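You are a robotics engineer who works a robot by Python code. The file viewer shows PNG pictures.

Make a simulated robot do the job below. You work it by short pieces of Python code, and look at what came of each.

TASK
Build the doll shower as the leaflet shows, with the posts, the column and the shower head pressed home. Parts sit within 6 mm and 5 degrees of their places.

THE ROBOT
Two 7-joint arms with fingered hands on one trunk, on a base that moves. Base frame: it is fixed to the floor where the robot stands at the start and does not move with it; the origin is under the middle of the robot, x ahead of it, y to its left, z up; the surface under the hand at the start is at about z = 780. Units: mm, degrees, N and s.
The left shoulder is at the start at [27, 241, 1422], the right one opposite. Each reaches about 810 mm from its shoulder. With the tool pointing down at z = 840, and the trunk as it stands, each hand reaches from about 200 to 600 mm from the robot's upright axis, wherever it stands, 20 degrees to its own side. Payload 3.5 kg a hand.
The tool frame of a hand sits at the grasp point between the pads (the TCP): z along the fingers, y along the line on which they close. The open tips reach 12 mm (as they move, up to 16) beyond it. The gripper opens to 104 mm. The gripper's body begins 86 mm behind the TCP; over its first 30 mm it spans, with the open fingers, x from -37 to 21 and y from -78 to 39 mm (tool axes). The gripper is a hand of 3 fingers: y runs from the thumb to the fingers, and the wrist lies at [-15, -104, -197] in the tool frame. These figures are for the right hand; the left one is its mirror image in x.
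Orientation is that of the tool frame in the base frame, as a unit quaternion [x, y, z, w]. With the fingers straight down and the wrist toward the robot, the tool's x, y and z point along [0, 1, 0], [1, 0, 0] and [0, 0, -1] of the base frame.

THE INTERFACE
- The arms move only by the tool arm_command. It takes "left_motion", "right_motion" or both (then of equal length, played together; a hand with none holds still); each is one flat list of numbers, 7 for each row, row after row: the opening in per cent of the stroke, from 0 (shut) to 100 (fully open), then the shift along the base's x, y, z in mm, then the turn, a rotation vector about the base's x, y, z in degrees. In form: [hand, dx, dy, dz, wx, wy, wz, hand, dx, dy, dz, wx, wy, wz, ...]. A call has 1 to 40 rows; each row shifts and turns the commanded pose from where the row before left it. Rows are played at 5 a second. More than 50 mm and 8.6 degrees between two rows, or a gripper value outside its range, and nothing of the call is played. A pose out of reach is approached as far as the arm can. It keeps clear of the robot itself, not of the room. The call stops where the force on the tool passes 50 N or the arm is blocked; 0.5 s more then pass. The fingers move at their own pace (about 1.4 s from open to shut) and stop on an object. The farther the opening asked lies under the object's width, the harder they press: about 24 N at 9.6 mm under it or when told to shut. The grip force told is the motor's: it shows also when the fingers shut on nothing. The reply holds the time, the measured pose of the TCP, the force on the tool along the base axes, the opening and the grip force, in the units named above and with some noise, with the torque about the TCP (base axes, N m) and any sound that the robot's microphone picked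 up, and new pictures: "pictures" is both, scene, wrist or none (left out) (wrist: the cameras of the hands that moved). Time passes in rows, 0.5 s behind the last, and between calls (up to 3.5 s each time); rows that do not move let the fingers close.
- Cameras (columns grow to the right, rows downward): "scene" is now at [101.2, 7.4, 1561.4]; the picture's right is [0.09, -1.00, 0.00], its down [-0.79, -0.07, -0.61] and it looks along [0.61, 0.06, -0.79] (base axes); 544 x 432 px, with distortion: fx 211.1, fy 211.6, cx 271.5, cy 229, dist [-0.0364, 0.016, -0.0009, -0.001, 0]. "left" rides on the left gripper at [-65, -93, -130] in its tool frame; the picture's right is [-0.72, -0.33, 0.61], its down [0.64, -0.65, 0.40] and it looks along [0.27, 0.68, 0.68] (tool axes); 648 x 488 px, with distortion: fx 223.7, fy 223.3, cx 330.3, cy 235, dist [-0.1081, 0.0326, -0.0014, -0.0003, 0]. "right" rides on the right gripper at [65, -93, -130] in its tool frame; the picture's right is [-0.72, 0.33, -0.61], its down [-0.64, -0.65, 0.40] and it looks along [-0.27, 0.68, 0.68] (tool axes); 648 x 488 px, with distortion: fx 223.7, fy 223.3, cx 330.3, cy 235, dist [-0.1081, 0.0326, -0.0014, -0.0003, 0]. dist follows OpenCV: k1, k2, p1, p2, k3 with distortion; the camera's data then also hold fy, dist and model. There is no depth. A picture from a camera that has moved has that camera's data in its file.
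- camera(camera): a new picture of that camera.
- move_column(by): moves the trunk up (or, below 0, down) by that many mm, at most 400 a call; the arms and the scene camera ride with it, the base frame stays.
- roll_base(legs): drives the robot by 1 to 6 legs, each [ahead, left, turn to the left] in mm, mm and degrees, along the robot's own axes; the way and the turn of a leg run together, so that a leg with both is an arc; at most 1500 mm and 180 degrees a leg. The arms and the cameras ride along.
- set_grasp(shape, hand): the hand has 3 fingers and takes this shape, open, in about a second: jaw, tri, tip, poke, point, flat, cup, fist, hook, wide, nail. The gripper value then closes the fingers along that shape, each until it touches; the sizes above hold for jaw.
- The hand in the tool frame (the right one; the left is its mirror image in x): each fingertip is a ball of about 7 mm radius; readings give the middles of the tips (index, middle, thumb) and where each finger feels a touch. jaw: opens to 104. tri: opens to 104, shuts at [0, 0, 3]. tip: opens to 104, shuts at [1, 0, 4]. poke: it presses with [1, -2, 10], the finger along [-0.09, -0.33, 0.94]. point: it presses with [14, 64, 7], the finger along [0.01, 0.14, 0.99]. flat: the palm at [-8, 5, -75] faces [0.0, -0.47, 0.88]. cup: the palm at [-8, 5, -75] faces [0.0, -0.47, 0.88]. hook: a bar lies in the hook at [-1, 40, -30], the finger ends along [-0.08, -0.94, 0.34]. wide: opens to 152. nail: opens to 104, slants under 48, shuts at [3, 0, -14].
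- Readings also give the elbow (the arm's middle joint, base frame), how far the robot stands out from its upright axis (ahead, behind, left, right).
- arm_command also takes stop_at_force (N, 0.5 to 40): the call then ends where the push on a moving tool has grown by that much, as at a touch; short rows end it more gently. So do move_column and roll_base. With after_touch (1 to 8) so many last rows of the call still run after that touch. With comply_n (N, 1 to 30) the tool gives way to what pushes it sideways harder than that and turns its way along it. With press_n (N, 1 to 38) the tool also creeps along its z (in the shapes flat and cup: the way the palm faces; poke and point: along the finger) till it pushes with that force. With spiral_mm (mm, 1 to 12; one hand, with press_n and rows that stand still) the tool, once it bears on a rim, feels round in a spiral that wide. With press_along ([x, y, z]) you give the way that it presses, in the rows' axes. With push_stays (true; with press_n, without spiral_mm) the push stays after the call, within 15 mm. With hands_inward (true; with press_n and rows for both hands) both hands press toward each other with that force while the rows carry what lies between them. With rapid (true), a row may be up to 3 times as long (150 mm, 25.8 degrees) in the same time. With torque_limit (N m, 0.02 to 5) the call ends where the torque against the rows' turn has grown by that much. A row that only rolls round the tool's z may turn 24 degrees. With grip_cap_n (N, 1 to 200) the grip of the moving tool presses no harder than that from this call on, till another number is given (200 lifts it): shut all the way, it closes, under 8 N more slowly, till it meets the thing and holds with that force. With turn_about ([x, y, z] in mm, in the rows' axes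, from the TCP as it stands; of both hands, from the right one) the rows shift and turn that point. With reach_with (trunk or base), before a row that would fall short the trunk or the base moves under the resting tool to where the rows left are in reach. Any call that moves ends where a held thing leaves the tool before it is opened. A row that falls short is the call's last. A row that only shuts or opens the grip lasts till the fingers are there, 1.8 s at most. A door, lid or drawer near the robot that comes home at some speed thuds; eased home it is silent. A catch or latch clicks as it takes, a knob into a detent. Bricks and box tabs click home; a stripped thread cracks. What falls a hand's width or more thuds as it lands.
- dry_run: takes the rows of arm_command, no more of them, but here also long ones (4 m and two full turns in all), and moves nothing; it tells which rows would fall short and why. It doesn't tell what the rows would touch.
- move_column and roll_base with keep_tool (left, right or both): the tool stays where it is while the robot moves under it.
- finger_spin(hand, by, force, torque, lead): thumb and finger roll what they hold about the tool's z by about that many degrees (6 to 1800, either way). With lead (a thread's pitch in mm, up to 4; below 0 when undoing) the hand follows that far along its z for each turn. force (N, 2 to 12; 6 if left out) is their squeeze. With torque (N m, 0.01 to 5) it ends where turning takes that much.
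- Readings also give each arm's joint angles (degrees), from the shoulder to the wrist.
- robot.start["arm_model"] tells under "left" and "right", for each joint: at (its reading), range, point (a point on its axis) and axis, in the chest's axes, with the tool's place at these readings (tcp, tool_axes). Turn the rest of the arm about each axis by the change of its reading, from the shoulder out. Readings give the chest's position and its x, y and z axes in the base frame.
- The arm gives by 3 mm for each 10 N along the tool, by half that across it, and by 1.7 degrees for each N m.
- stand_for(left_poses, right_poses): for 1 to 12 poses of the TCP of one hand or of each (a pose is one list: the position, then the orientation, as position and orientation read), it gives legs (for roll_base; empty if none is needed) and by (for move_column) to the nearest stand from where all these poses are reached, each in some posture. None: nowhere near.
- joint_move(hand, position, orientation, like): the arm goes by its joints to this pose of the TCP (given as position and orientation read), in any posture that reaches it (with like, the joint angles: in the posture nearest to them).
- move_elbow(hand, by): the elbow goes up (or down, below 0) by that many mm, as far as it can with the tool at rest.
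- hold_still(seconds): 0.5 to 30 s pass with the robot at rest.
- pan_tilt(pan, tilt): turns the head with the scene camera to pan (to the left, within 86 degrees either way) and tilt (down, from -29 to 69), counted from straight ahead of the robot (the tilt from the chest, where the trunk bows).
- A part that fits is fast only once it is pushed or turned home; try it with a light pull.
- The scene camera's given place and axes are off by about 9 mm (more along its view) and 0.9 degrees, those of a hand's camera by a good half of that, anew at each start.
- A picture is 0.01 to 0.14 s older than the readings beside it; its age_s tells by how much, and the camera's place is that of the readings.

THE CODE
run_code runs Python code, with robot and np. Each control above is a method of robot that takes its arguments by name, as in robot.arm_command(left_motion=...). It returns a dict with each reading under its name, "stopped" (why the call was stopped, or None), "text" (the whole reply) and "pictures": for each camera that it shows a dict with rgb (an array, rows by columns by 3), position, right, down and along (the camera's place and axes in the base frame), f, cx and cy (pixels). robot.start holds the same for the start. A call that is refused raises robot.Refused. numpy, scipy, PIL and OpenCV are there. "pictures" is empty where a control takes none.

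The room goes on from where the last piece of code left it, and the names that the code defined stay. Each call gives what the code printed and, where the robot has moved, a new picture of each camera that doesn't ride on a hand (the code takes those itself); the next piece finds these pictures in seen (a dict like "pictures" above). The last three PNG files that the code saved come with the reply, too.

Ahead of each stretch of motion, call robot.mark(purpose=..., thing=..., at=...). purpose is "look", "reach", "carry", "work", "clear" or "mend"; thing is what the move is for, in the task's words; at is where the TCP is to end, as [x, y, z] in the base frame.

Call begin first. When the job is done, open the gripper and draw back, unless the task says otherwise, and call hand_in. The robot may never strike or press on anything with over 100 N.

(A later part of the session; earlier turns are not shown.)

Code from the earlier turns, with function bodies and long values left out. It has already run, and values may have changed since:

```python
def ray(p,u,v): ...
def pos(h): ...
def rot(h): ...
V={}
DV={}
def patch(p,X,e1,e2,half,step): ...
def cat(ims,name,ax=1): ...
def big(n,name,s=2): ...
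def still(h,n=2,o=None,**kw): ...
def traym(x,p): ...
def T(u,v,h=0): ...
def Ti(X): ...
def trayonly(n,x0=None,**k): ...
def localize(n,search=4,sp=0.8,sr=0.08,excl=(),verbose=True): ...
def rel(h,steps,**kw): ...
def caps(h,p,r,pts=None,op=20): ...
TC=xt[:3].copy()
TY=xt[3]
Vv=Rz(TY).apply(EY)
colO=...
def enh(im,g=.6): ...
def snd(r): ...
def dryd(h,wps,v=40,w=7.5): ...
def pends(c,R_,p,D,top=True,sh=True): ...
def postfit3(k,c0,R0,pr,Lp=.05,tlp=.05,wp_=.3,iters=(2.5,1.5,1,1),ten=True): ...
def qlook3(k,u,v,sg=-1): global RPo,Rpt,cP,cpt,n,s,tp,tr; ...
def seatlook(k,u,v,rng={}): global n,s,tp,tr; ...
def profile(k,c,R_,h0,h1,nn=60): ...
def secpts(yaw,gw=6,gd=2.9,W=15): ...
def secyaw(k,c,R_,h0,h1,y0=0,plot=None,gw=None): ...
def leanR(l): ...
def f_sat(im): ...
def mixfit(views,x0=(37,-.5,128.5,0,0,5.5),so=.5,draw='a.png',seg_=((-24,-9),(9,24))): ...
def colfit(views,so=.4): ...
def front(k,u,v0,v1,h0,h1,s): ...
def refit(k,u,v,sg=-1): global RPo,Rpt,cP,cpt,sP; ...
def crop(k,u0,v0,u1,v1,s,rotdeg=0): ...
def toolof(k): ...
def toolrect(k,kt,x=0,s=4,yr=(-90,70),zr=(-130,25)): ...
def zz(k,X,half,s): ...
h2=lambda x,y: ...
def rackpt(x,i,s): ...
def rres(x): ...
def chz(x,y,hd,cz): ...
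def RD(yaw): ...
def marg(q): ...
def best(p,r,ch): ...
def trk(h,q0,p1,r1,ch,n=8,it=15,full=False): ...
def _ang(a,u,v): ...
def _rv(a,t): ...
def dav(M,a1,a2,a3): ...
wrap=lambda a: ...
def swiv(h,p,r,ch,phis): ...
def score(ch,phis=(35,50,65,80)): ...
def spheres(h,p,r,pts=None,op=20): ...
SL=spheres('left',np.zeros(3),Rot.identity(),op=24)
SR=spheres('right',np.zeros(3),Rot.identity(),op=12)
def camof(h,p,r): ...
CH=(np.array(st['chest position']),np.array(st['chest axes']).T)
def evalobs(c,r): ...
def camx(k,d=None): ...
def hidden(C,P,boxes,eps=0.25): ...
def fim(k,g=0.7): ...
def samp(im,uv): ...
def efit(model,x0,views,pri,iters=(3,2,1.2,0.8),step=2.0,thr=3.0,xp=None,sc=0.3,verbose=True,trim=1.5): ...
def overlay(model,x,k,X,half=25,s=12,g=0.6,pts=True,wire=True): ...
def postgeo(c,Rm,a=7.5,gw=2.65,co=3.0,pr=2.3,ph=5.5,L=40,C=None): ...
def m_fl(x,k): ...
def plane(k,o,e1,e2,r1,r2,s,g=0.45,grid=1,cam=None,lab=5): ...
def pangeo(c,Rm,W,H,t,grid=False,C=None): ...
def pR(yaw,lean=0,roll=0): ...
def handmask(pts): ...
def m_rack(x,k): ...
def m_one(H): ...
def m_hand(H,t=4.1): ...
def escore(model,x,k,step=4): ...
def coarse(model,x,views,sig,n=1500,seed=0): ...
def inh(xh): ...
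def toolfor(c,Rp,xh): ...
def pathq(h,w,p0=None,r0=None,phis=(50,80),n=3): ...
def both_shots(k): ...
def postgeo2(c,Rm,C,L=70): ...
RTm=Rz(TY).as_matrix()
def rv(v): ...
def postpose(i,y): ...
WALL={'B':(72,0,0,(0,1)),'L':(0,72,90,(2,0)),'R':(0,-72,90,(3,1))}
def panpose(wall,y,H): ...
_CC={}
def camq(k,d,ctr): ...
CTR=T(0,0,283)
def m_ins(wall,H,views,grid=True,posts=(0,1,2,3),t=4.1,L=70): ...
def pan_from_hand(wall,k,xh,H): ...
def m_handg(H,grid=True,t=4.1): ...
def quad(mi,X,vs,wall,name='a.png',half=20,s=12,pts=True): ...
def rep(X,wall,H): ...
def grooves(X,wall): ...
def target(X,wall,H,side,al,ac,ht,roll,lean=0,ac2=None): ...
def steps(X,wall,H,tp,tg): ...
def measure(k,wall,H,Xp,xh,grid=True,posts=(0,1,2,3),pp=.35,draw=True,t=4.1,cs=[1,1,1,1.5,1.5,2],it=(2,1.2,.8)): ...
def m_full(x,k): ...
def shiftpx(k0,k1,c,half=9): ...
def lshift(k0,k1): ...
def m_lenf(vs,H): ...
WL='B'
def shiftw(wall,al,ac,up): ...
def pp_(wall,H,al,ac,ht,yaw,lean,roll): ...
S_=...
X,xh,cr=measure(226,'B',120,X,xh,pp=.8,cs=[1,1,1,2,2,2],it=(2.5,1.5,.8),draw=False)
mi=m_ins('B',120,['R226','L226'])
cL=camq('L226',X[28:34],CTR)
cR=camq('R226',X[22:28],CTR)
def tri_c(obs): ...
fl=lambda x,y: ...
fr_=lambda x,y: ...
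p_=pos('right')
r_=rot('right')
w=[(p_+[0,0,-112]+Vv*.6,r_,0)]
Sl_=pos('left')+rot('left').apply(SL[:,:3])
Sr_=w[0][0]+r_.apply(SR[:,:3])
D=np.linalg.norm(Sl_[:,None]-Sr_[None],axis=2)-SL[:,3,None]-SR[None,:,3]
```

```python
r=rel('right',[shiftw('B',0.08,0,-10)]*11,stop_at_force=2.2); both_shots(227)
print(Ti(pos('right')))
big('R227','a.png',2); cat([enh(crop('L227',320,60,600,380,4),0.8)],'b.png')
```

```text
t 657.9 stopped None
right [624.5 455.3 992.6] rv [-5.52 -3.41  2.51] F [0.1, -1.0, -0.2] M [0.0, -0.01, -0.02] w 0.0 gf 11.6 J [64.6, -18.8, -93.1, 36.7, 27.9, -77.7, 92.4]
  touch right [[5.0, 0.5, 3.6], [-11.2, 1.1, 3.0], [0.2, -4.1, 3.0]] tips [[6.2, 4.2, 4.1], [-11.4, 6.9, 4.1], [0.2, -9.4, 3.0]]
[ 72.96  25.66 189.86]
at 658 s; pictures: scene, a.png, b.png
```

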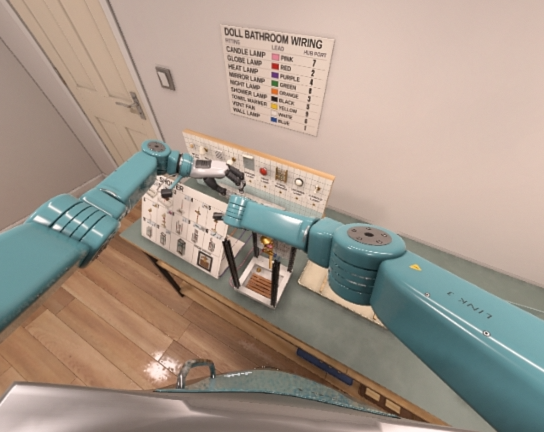

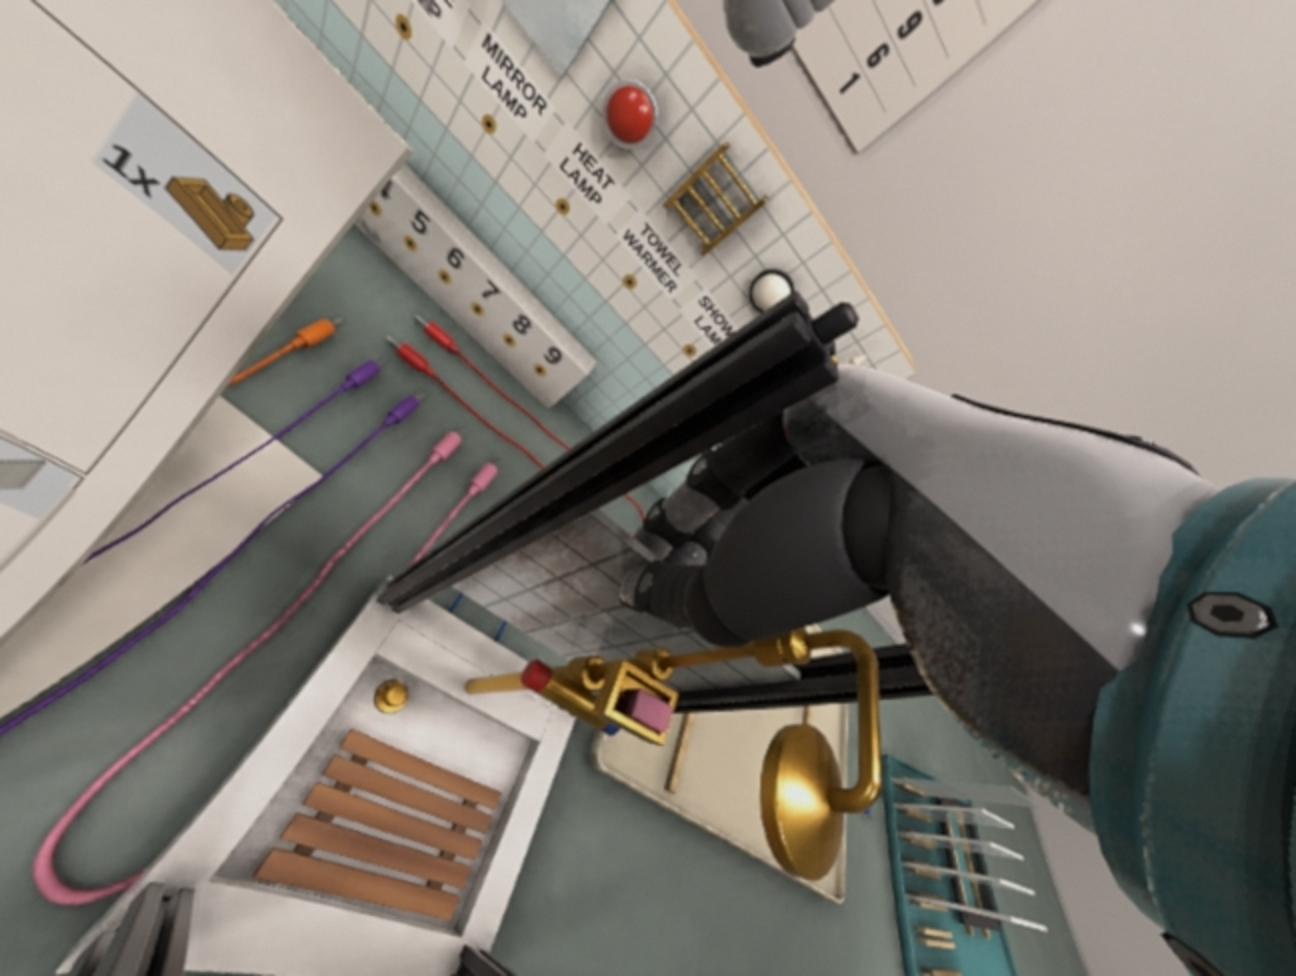

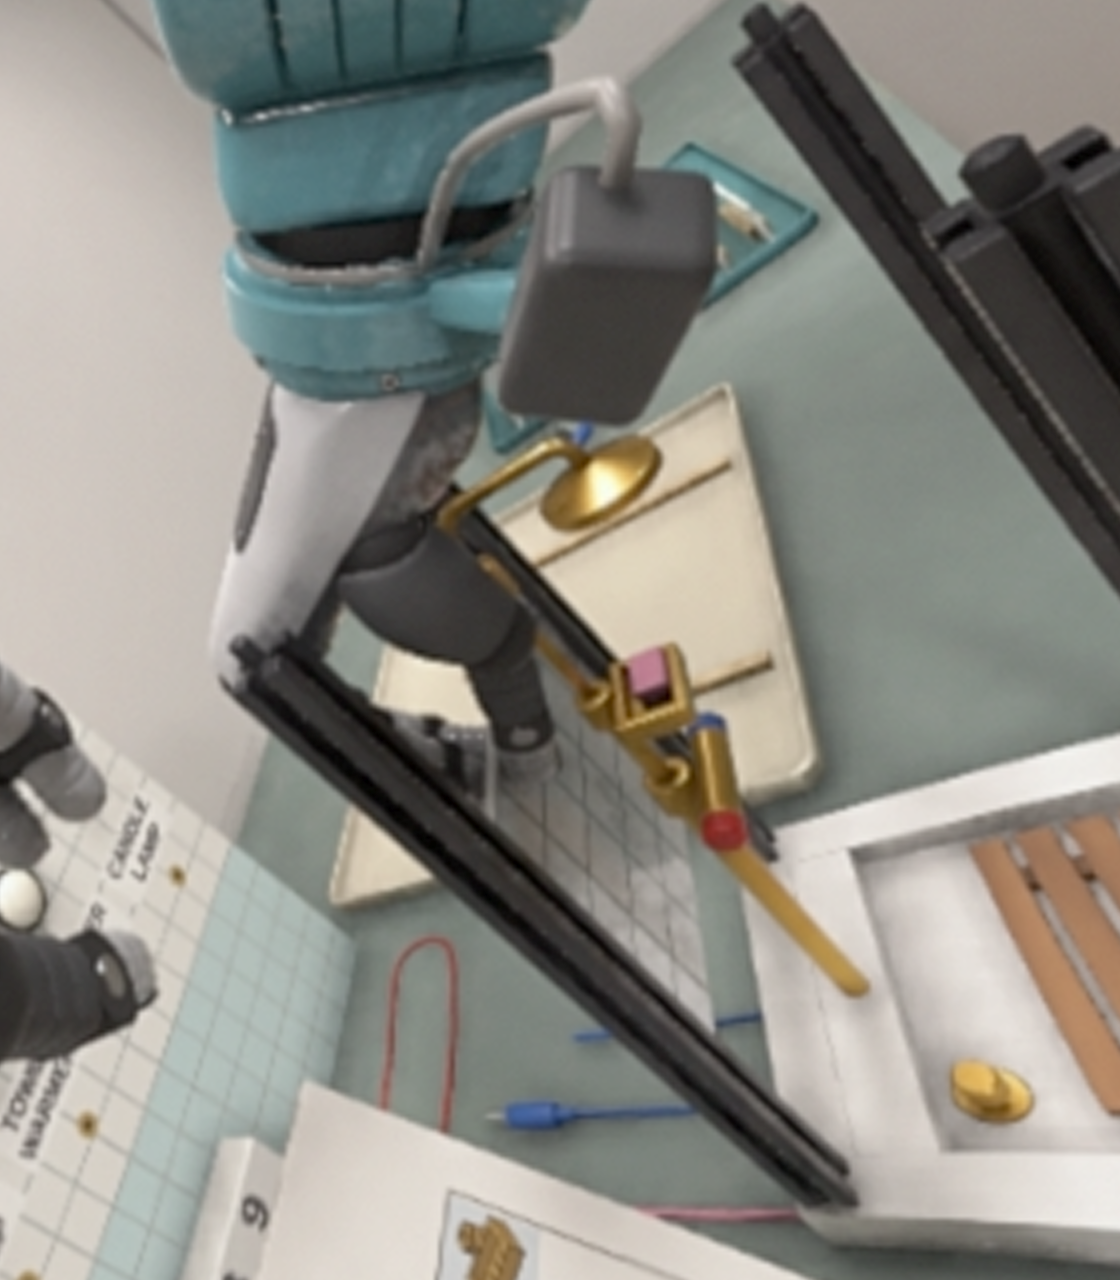

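```python
r=rel('right',[(0,0,-8)],stop_at_force=2.2)
robot.mark(purpose='clear',thing='tile panel',at=list(map(float,T(72,25,320))))
r=still('right',3,o=11); print(snd(r)); both_shots(228)
big('R228','a.png',2); cat([enh(crop('L228',320,60,600,380,4),0.8)],'b.png'); lshift('L226','L228')
```

```text
t 659.3 stopped None
right [622.9 457.  985.5] rv [-5.52 -3.41  2.51] F [0.5, -0.4, -0.2] M [0.02, 0.03, 0.03] w 0.0 gf 12.0 J [63.7, -20.4, -93.3, 33.1, 27.5, -75.7, 92.0]
  touch right [[6.8, -0.3, 3.9], [-11.4, 0.7, 3.0], [-0.1, -4.8, 3.5]] tips [[6.2, 4.2, 4.1], [-11.1, 5.6, 4.7], [0.2, -9.4, 3.0]]
t 660.8 stopped None
right [622.9 457.  985.6] rv [-5.52 -3.41  2.51] F [-0.6, 0.5, -0.5] M [0.0, -0.01, -0.02] w 9.1 gf 0.1 J [63.7, -20.4, -93.3, 33.2, 27.5, -75.7, 92.0]
[]
BL [5.36 7.7 ]; BR [-9.79 -5.64]; FL [-0.08  0.23]; FR [0.   0.06]; trayBL [-0.11  0.16]; head [-0.25  0.55]; bg [-0.04  0.11] [1.92 5.6 ]
at 661 s; pictures: scene, a.png, b.png
```

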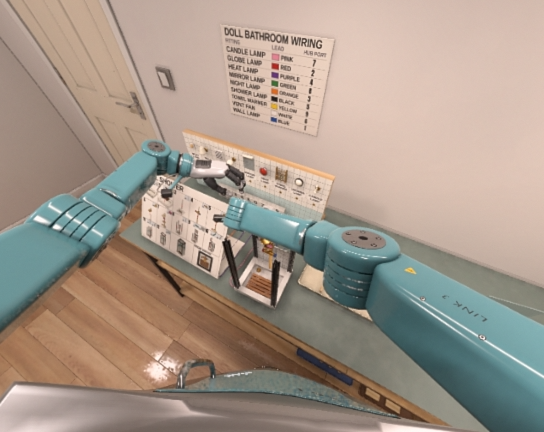

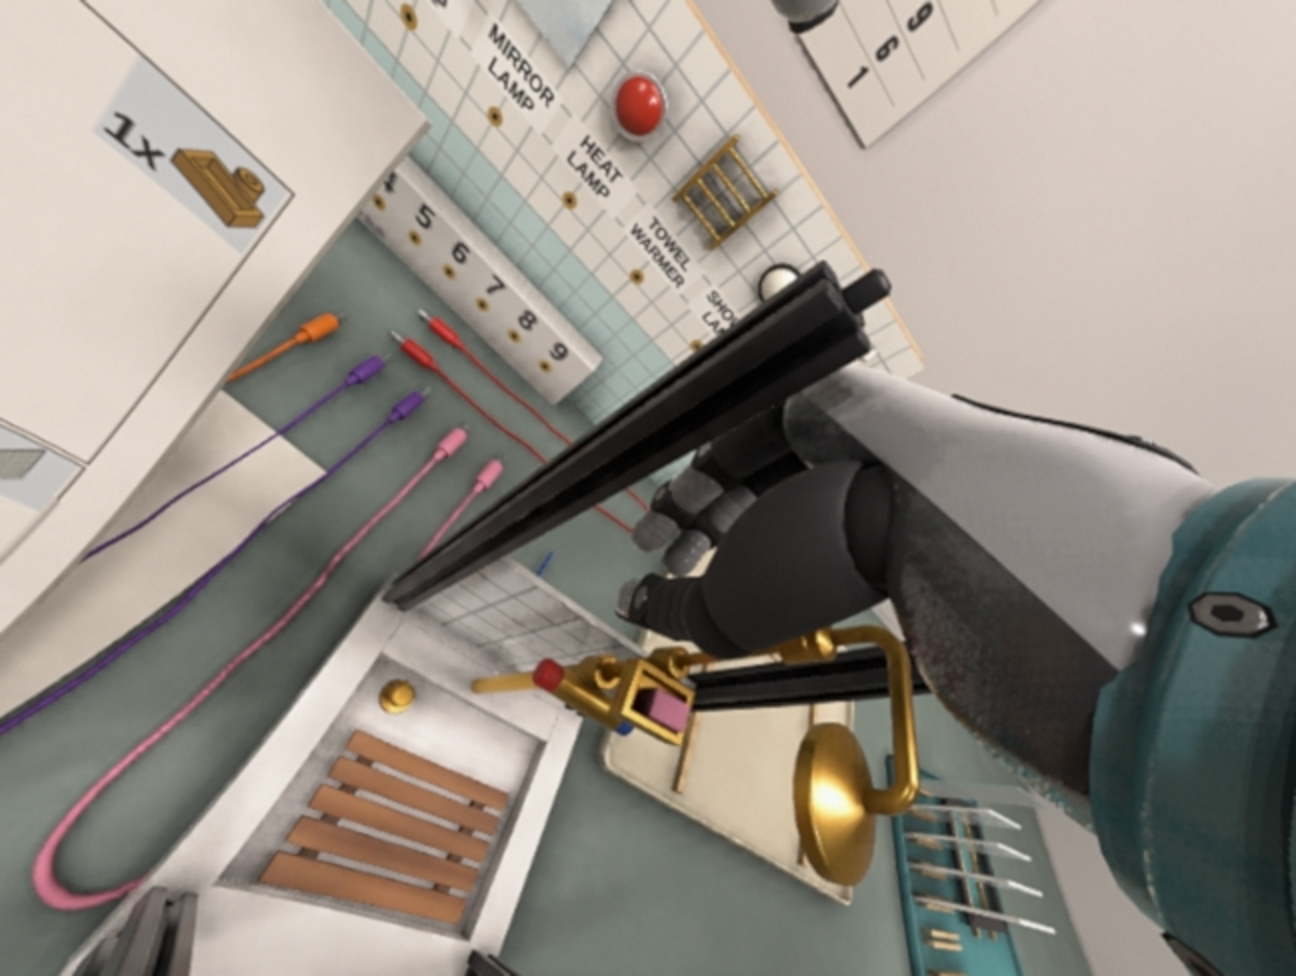

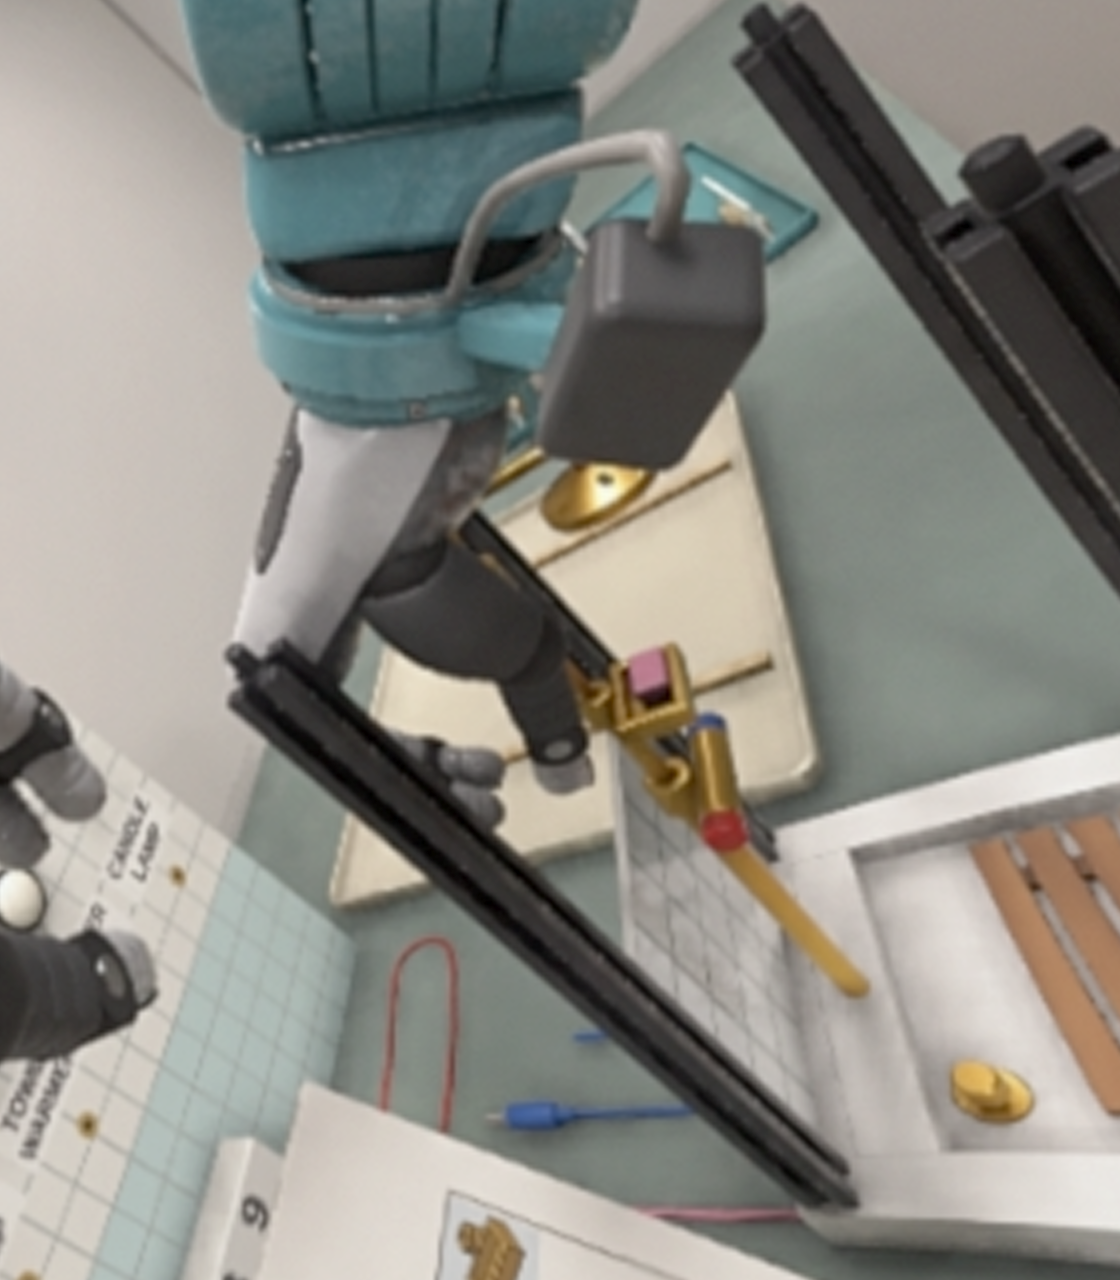

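```python
r=rel('right',[(0,0,8),(0,0,16),(0,0,24),(0,0,30),(0,0,30),(0,0,22),(0,0,12)]); both_shots(229)
def postsfit(k,Xp,pan=None,wall='B',pp=3,it=(3,2,1.2,.8),vs=None):
    global WL
    WL=wall; vs=vs or ['R%d'%k,'L%d'%k]; X0=Xp.copy(); H=0
    if pan is not None: X0[16:22]=pan[0]; H=pan[1]
    m=m_lenf(vs,H); xp=X0.copy(); xp[:16]=0
    Xn=efit(m,X0,vs,np.r_[[pp,pp,.15,3]*4,[2,1,4,1,1,1] if H else [0]*6,[2,2,2,.3,.3,.3]*2],iters=it,step=3,xp=xp,trim=1.2)
    print('posts',np.round(Xn[:16].reshape(4,4),2).tolist(),'panel',np.round(Xn[16:22],2),'cams',np.round(Xn[22:],2))
    P_=Xn[:16].reshape(4,4); print('gaps back %.1f left %.1f right %.1f front %.1f'%(144+P_[0,1]-P_[1,1],144+P_[0,0]-P_[2,0],144+P_[1,0]-P_[3,0],144+P_[2,1]-P_[3,1]))
    return Xn,m
Xs=X.copy(); Xs[0:2]=[.5,-1]; Xs[4:6]=[0,-3]
XP,m=postsfit(229,Xs,([0,0,-283.5,0,0,0],120))
cat([overlay(m,XP,'L229',(470,240),(110,140),4,0.8,False),overlay(m,XP,'R229',(280,340),(130,140),4,0.8,False)],'a.png')
quad(m,XP,['R229','L229'],'B','b.png',18,14,True)
```

```text
t 662.6 stopped None
right [ 623.6  455.2 1127.4] rv [-5.43 -3.49  2.59] F [0.1, 0.2, 0.2] M [0.0, -0.02, 0.01] w 9.1 gf 0.1 J [77.0, -11.1, -85.0, 59.2, 33.7, -96.4, 90.0]
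  R229 n267 mad0.11 L229 n416 mad0.07
posts [[0.13, 1.29, 0.06, 1.61], [-0.52, 2.7, -0.0, 2.36], [1.14, -1.77, -0.08, 3.76], [1.96, 2.09, 0.05, 0.18]] panel [  -0.99    0.71 -285.78    0.21    0.39    0.54] cams [ 2.85 -1.28 -4.22  0.55  0.08 -0.4   0.16 -0.66 -0.21  0.12  0.13 -0.01]
gaps back 142.6 left 143.0 right 141.5 front 140.1
at 663 s; pictures: scene, a.png, b.png
```

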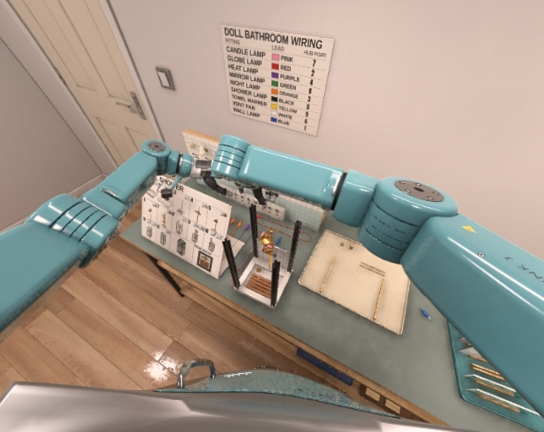

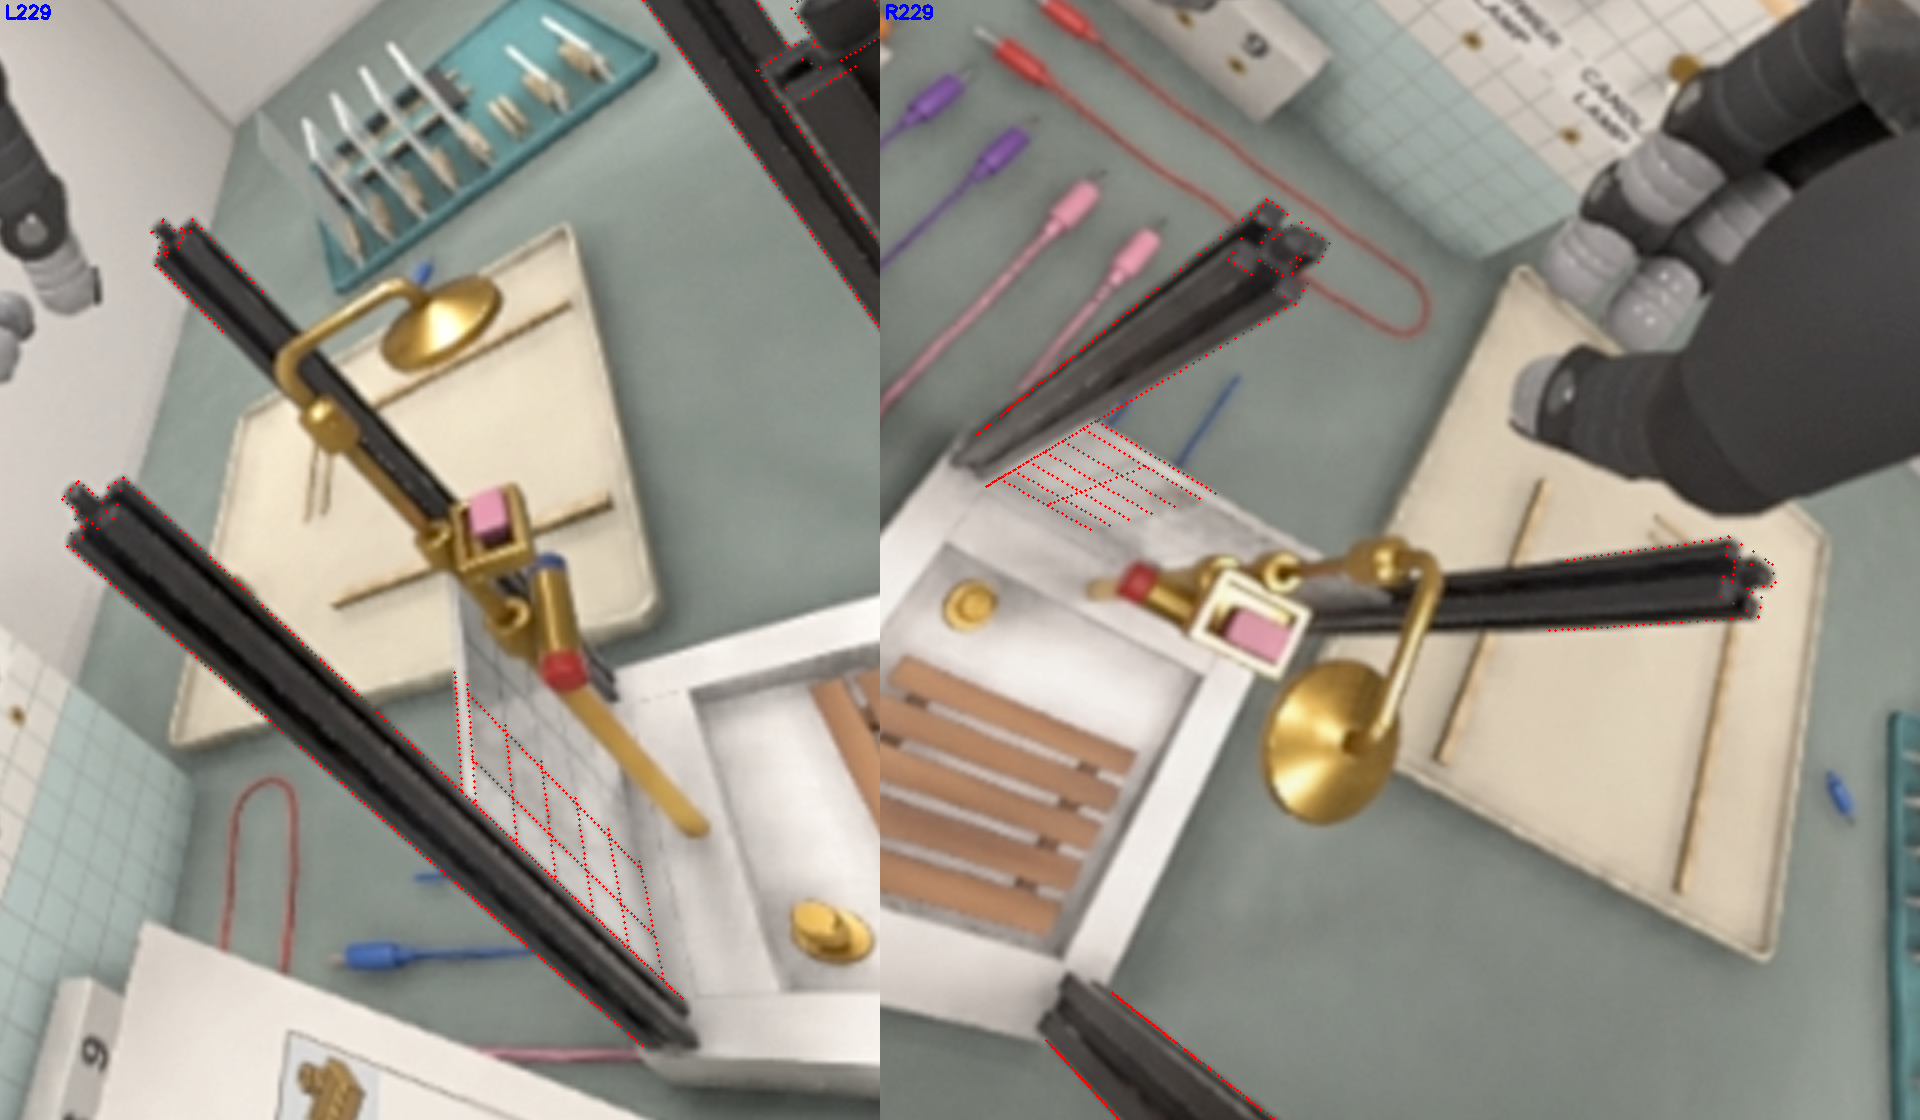

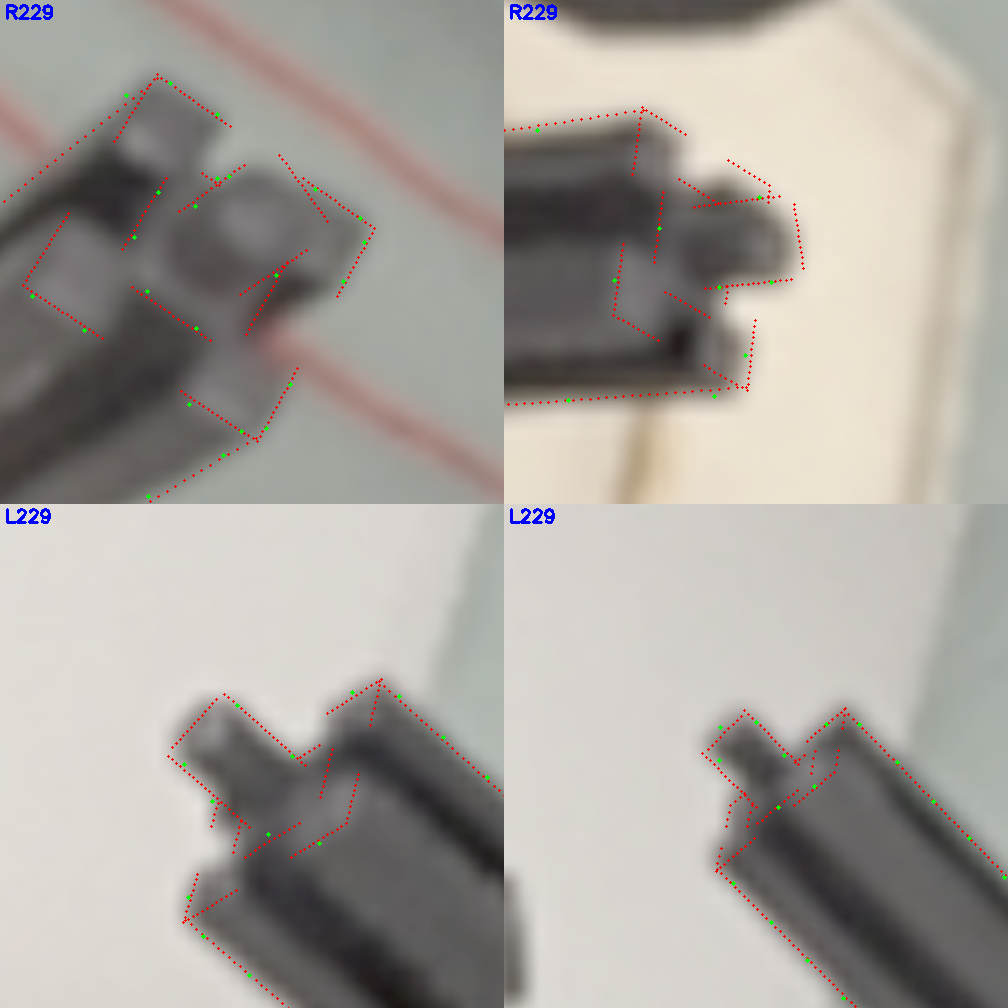

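```python
lshift('L209','L229'); lshift('L213','L229')
vs=['R229','L229']
def m_p(vs,L=280,extra=[]):
    def m(x,k):
        j=vs.index(k); cam=camq(k,x[22+6*j:28+6*j],CTR); C=cam['position']; A=[];B=[];pol=[];bx=list(extra)
        for i in range(4):
            a,b,b_=postgeo2(*postpose(i,x[4*i:4*i+4]),C,L); A.append(a);B.append(b);pol+=[0]*len(a);bx+=b_
        bx.append((T(45,0,100),RTm,[16,27,100]))
        return cam,np.vstack(A),np.vstack(B),pol,bx
    return m
m=m_p(vs)
X0=X.copy(); X0[0:4]=[.5,0,.1,.6]; X0[4:8]=[0,0,0,0]; X0[8:16]=[.43,-.55,-.2,3.5,1.6,1.6,.08,1.1]; X0[22:28]=[.7,-.8,-.8,.2,.2,.3]; X0[28:34]=[-.55,.15,-.25,.08,.04,.12]
res_=[]
for bv in (-4,-2,0,2,4):
    Xs=X0.copy(); Xs[5]=bv; Xs[1]=.8
    Xn=efit(m,Xs,vs,np.r_[[3,3,.1,2]*2,[.3,.3,.1,.5]*2,[0]*6,[1.2,1.2,1.2,.2,.2,.2],[.4,.4,.4,.07,.07,.07]],iters=(2.5,1.5,1,.8),step=1.5,xp=X0,trim=1.0)
    print(bv,np.round(Xn[:8],2),np.round(efit.sd[[0,1,4,5]],2),np.round(Xn[22:28],2),round(sum(escore(m,Xn,k,1.5) for k in vs))); res_.append(Xn)
quad(m,res_[2],vs,'B','b.png',18,14,True)
```

```text
BL [-0.12  1.7 ]; BR [ 0.42 -0.76]; FL [ 0.67 -0.22]; FR [ 0.35 -0.43]; trayBL [0.15 0.43]; head [ 0.68 -0.12]; bg [-0.36  0.53] [0.01 0.13]
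BL [-0.18  1.49]; BR [-0.55  1.16]; FL [-0.11  0.02]; FR [ 0.11 -0.2 ]; trayBL [-0.02  0.16]; head [ 0.51 -0.13]; bg [-0.22  0.22] [0.01 0.08]
  R229 n474 mad0.12 L229 n716 mad0.06
-4 [-0.56  2.28  0.14  1.25  1.22 -1.2  -0.01  0.16] [0.28 0.31 0.33 0.72] [ 2.14 -0.55 -4.24  0.42 -0.1  -0.43] 16148
  R229 n493 mad0.13 L229 n715 mad0.06
-2 [-0.44  2.19  0.15  1.58 -0.57  2.96  0.01  1.8 ] [0.27 0.3  0.31 0.68] [ 2.37 -0.51 -4.04  0.41 -0.03 -0.38] 16162
  R229 n491 mad0.13 L229 n715 mad0.06
0 [-0.45  2.2   0.15  1.59 -0.58  2.96  0.01  1.8 ] [0.27 0.3  0.32 0.69] [ 2.36 -0.5  -4.03  0.41 -0.04 -0.38] 16162
  R229 n491 mad0.13 L229 n715 mad0.06
2 [-0.45  2.2   0.15  1.59 -0.58  2.96  0.01  1.8 ] [0.27 0.3  0.32 0.69] [ 2.36 -0.5  -4.03  0.41 -0.04 -0.38] 16162
  R229 n491 mad0.13 L229 n715 mad0.06
4 [-0.45  2.2   0.15  1.59 -0.58  2.96  0.01  1.79] [0.27 0.3  0.32 0.69] [ 2.36 -0.5  -4.03  0.41 -0.04 -0.38] 16162
at 663 s; pictures: b.png
```

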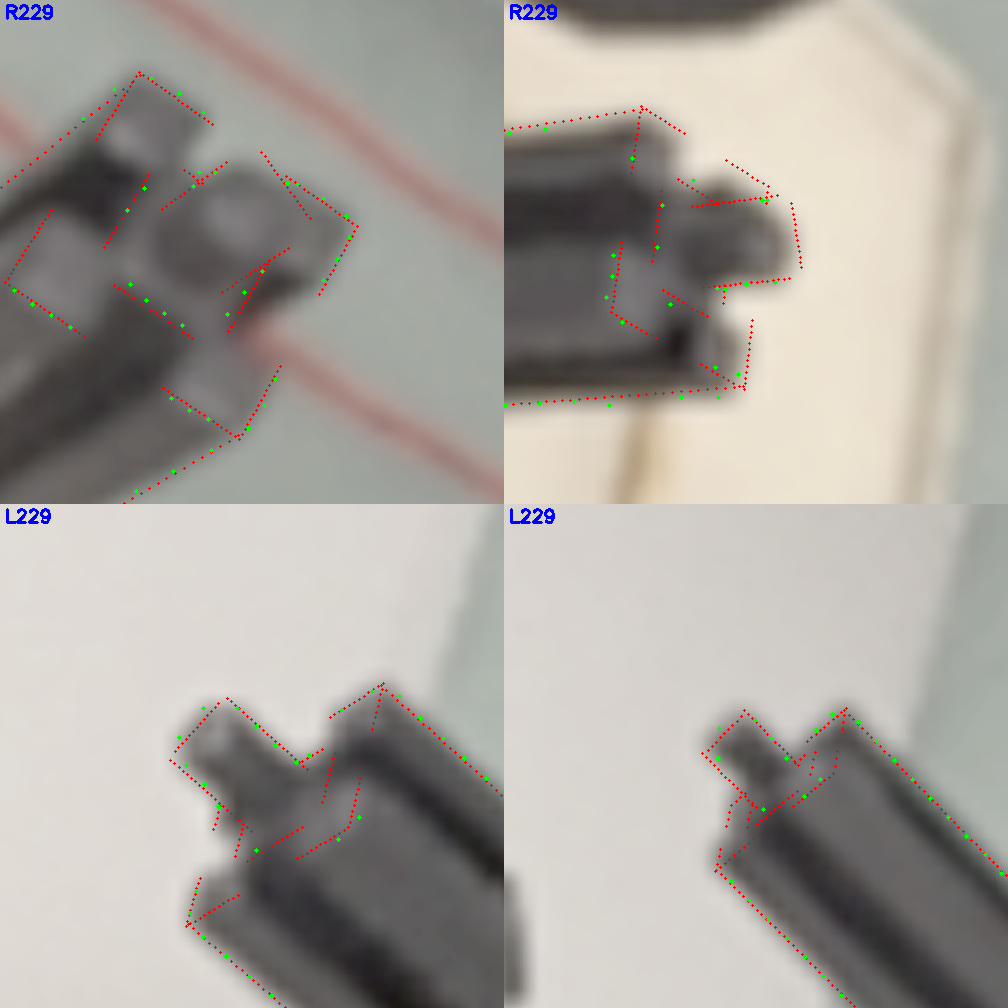

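```python
print(V['R229']['age_s'],V['R229']['position'])
both_shots(230); print(V['R230']['position'])
print(shiftpx('R229','R230',(235,275),12),shiftpx('R229','R230',(365,345),10),shiftpx('R229','R230',(175,350),12))
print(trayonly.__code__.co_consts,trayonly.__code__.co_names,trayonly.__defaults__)
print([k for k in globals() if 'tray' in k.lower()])
big('R230','a.png',2)
```

```text
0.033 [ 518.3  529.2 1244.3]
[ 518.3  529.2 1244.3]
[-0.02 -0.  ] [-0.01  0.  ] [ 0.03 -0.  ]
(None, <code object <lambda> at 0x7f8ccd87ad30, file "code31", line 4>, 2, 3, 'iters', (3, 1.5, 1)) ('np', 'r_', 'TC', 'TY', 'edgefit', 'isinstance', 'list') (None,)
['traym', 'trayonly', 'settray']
at 663 s; pictures: a.png
```

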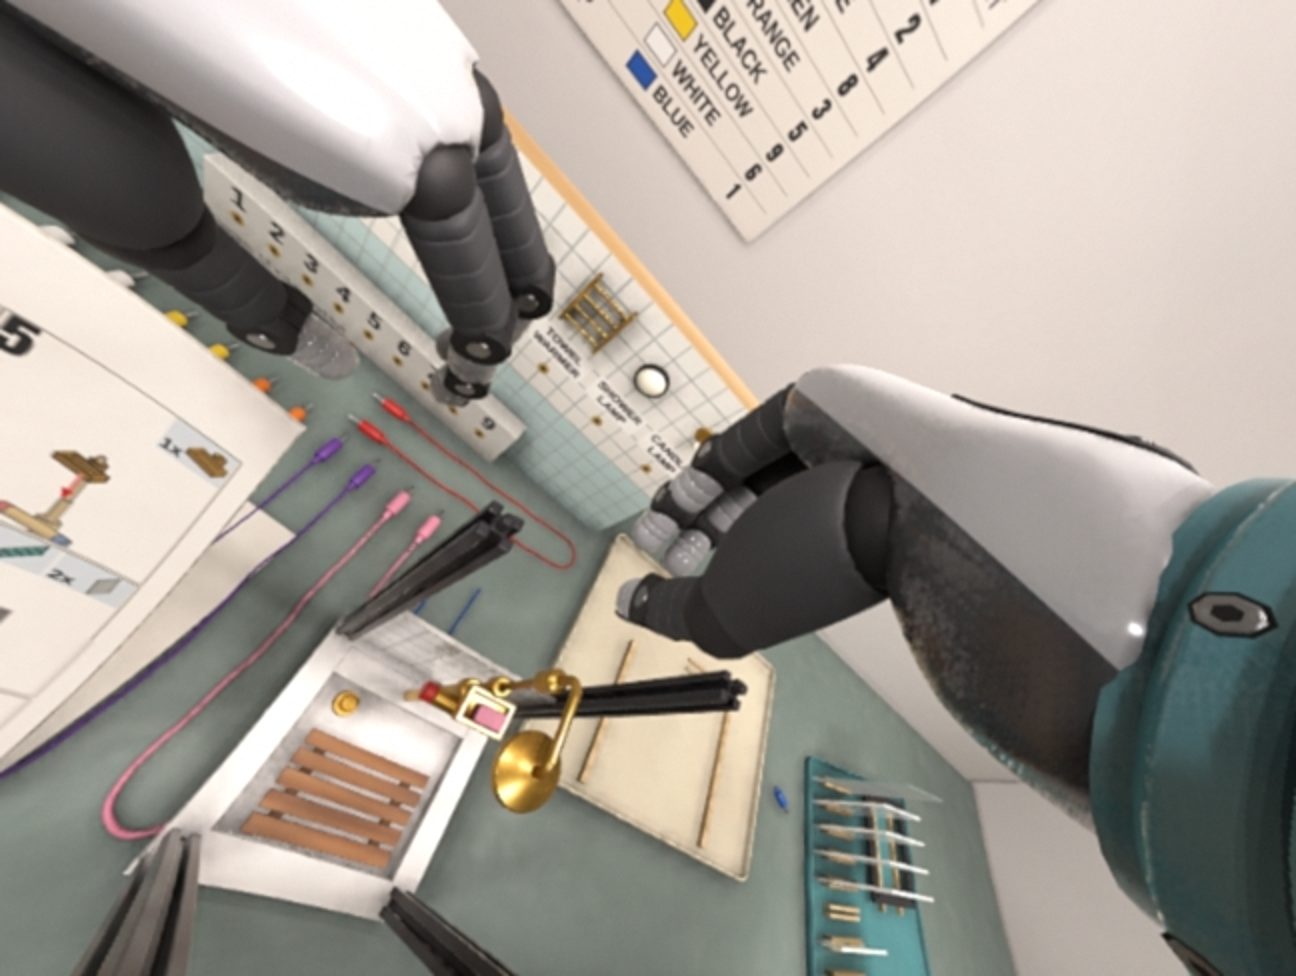

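```python
for k in ['R226','R230','R225','L226','L230']:
    try:
        localize(k); print(k,np.round(DV[k],2))
    except Exception as e: print(k,e)
DVs={k:DV.pop(k) for k in ['R226','R230','R225','L226','L230'] if k in DV}
```

```text
R226 int() argument must be a string, a bytes-like object or a real number, not 'dict'
R230 int() argument must be a string, a bytes-like object or a real number, not 'dict'
R225 int() argument must be a string, a bytes-like object or a real number, not 'dict'
L226 int() argument must be a string, a bytes-like object or a real number, not 'dict'
L230 int() argument must be a string, a bytes-like object or a real number, not 'dict'
at 663 s; pictures: none, as the robot has not moved
```

```python
import traceback
try: localize('R230')
except Exception: print(traceback.format_exc()[-900:])
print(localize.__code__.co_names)
```

```text
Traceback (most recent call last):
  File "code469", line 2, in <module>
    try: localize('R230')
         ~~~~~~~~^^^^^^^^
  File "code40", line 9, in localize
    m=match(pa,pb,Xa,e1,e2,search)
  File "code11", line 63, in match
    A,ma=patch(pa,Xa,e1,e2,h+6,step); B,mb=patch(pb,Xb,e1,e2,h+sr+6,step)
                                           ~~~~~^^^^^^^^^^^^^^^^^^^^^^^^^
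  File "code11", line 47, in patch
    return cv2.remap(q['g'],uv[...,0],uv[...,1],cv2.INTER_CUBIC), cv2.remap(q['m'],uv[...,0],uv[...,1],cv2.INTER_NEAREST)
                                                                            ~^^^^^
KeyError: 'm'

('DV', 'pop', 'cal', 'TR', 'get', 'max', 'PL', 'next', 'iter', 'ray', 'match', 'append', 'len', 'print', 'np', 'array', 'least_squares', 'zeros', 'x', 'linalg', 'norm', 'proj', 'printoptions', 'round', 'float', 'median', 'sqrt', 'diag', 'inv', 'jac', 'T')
at 663 s; pictures: none, as the robot has not moved
```

```python
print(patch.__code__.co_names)
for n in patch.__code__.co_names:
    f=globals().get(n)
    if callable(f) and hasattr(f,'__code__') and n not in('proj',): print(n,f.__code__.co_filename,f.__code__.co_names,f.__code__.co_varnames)
import types
old={}
for n,f in list(globals().items()):
    if isinstance(f,types.FunctionType) and f.__code__.co_filename.startswith('code') and int(f.__code__.co_filename[4:])<408:
        for g in f.__code__.co_names:
            o=globals().get(g)
            if isinstance(o,types.FunctionType) and o.__code__.co_filename.startswith('code') and int(o.__code__.co_filename[4:])>=408: old.setdefault(g,[]).append(n)
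            if g in ('mask','tops','PR','PP','PC','PA','PG','PH','PW','PT','SH','HM','RE','Z','RG','WP','CH','SL','SR','RK','PK','sw','RT','RD','PN','WL','am','fixed','cand','pri','nR','wR'): old.setdefault(g,[]).append(n)
print(old)
```

```text
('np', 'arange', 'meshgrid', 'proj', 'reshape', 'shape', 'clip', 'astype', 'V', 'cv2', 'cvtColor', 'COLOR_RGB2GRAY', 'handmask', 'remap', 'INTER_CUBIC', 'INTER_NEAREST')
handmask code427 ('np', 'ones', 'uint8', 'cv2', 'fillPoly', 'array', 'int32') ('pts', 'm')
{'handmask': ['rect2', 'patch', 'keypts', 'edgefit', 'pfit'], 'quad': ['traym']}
at 663 s; pictures: none, as the robot has not moved
```

```python
import dis, io
_MK={'left':V['L204']['m'],'right':V['R204']['m']}
_sk=[k for k in V if V[k].get('cam')=='scene' and 'm' in V[k]]; print(_sk[-3:],V[_sk[-1]]['m'].mean())
_MK['scene']=V[_sk[-1]]['m']
def handmask(p): return _MK[p['cam'] if isinstance(p,dict) else V[p]['cam']]
for k in V:
    if 'g' in V[k] and 'm' not in V[k]: V[k]['m']=handmask(V[k])
quad4=quad
s=io.StringIO(); dis.dis(traym,file=s); print('\n'.join(l[20:90] for l in s.getvalue().split('\n') if any(w in l for w in ('LOAD','CALL','BINARY','STORE','BUILD')))[:3500])
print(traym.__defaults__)
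```

```text
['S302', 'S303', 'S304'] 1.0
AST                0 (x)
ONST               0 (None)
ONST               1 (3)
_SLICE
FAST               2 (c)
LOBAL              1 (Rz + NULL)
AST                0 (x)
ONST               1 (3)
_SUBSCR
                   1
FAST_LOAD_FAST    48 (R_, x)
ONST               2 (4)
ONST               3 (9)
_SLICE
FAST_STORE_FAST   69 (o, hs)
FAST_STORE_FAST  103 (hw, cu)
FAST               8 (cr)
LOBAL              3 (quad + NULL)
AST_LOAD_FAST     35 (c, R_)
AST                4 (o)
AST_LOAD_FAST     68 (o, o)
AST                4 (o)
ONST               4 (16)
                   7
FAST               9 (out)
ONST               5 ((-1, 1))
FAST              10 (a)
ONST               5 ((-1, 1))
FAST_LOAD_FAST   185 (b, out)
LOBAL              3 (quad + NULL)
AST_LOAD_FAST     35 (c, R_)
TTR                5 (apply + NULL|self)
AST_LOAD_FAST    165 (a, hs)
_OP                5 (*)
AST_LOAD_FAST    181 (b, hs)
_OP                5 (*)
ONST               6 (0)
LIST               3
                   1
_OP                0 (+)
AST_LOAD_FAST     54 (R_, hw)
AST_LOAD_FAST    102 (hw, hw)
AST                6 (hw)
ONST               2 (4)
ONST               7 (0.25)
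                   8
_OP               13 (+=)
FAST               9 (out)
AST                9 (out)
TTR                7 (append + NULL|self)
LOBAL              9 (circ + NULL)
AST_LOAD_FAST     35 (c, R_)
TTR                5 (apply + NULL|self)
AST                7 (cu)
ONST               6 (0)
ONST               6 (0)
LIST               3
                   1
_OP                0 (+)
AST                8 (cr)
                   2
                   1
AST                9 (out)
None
at 663 s; pictures: none, as the robot has not moved
```

```python
def quad(c,R_,u0,u1,v0,v1,n=16,ins=0.03):
    if not isinstance(c,np.ndarray): return quad4(c,R_,u0,u1,v0,v1,n,ins)
    cs=np.array([[u0,v0,0],[u1,v0,0],[u1,v1,0],[u0,v1,0]],float); t=np.linspace(ins,1-ins,n)[:,None]
    return [c+R_.apply(cs[i]+(cs[(i+1)%4]-cs[i])*t) for i in range(4)]
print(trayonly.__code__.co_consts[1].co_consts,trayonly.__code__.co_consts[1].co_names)
def measure(k,wall,H,Xp,xh,grid=True,posts=(0,1,2,3),pp=.35,draw=True,t=4.1,cs=[1,1,1,1.5,1.5,2],it=(2,1.2,.8)):
    vs=['R%d'%k,'L%d'%k]; mh=m_handg(H,grid,t)
    xh=efit(mh,coarse(mh,xh,vs[:1],cs,400),vs[:1],[3]*6,iters=(1.5,1,.8),step=3,verbose=False); print('in hand',np.round(xh,2))
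    X0=np.r_[Xp[:16],pan_from_hand(wall,vs[0],xh,H),Xp[22:34]]; X0[16:19]+=(RD(TY+WALL[wall][2]).inv().apply(Xp[22:25]))*[1,1,-1]
    mi=m_ins(wall,H,vs,grid,posts,t)
    pri=np.r_[np.ravel([[pp,pp,.1,.5] if i in WALL[wall][3] else [.15,.15,.1,.3] for i in range(4)]),[4,4,4,3,3,3],[1.5,1.5,1.5,.2,.2,.2],[1,1,1,.15,.15,.15]]
    X=efit(mi,X0,vs,pri,iters=it,step=2,trim=1.2); cr=rep(X,wall,H)
    if draw: quad4(mi,X,vs,wall,half=18,s=14,pts=False)
    return X,xh,cr
for k in ['R226','R230','R225','L226','L230']:
    localize(k); print(k,np.round(DV[k],2))
DVs={k:DV.pop(k) for k in ['R226','R230','R225','L226','L230'] if k in DV}
```

```text
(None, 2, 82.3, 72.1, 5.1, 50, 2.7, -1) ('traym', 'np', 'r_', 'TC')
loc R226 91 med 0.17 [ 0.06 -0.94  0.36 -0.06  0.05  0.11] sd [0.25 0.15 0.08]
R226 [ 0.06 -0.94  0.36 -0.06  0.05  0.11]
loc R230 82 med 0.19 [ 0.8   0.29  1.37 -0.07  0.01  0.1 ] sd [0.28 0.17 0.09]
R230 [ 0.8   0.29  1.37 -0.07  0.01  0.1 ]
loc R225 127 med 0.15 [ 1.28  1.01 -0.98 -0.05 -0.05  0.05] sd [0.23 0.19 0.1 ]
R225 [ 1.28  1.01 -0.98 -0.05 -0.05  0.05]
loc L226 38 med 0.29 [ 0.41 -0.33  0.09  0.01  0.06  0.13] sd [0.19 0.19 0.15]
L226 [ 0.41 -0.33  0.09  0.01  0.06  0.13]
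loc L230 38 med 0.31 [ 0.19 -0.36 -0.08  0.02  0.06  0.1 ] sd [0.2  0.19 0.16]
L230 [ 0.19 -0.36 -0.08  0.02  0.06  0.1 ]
at 663 s; pictures: none, as the robot has not moved
```

```python
DV.update(DVs); _CC.clear()
print(TC,TY); print(np.round(trayonly(['R230','L230','R225']),2))
vs=['R230','L230']; m=m_p(vs)
X0=np.zeros(34); X0[8:16]=[.43,-.55,-.2,3.5,1.6,1.6,.08,1.1]
for bv in (-3,2):
    Xs=X0.copy(); Xs[5]=bv; Xs[1]=1.3; Xs[4]=1.2-.4*bv
    Xn=efit(m,Xs,vs,np.r_[[3,3,.4,2]*4,[0]*6,[.1,.1,.1,.02,.02,.02]*2],iters=(2.5,1.5,1,.8),step=1.5,xp=X0,trim=1.0)
    print(bv,np.round(Xn[:16],2),np.round(efit.sd[[0,1,4,5]],2),np.round(Xn[22:28],2),round(sum(escore(m,Xn,k,1.5) for k in vs)))
quad4(m,Xn,vs,'B','b.png',18,14,True)
```

```text
[552.88 423.07 802.57] 5.855510803569967
fit [552.66 423.26   5.91] sd [0.08 0.08 0.07] n 212 med 0.24
[552.66 423.26   5.91]
  R230 n428 mad0.13 L230 n726 mad0.08
-3 [-0.2   1.15  0.17 -0.38  0.29 -1.25 -0.26  0.69  0.22 -3.13 -1.3   4.51  1.36  6.71  1.08 -0.85] [0.15 0.14 0.23 0.47] [ 0.25  0.05 -0.01  0.   -0.03  0.02] 16829
  R230 n427 mad0.13 L230 n726 mad0.08
2 [-0.2   1.15  0.17 -0.38  0.29 -1.25 -0.26  0.69  0.22 -3.12 -1.3   4.51  1.36  6.71  1.08 -0.85] [0.15 0.14 0.23 0.47] [ 0.25  0.04 -0.01  0.   -0.03  0.02] 16829
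at 663 s; pictures: b.png
```

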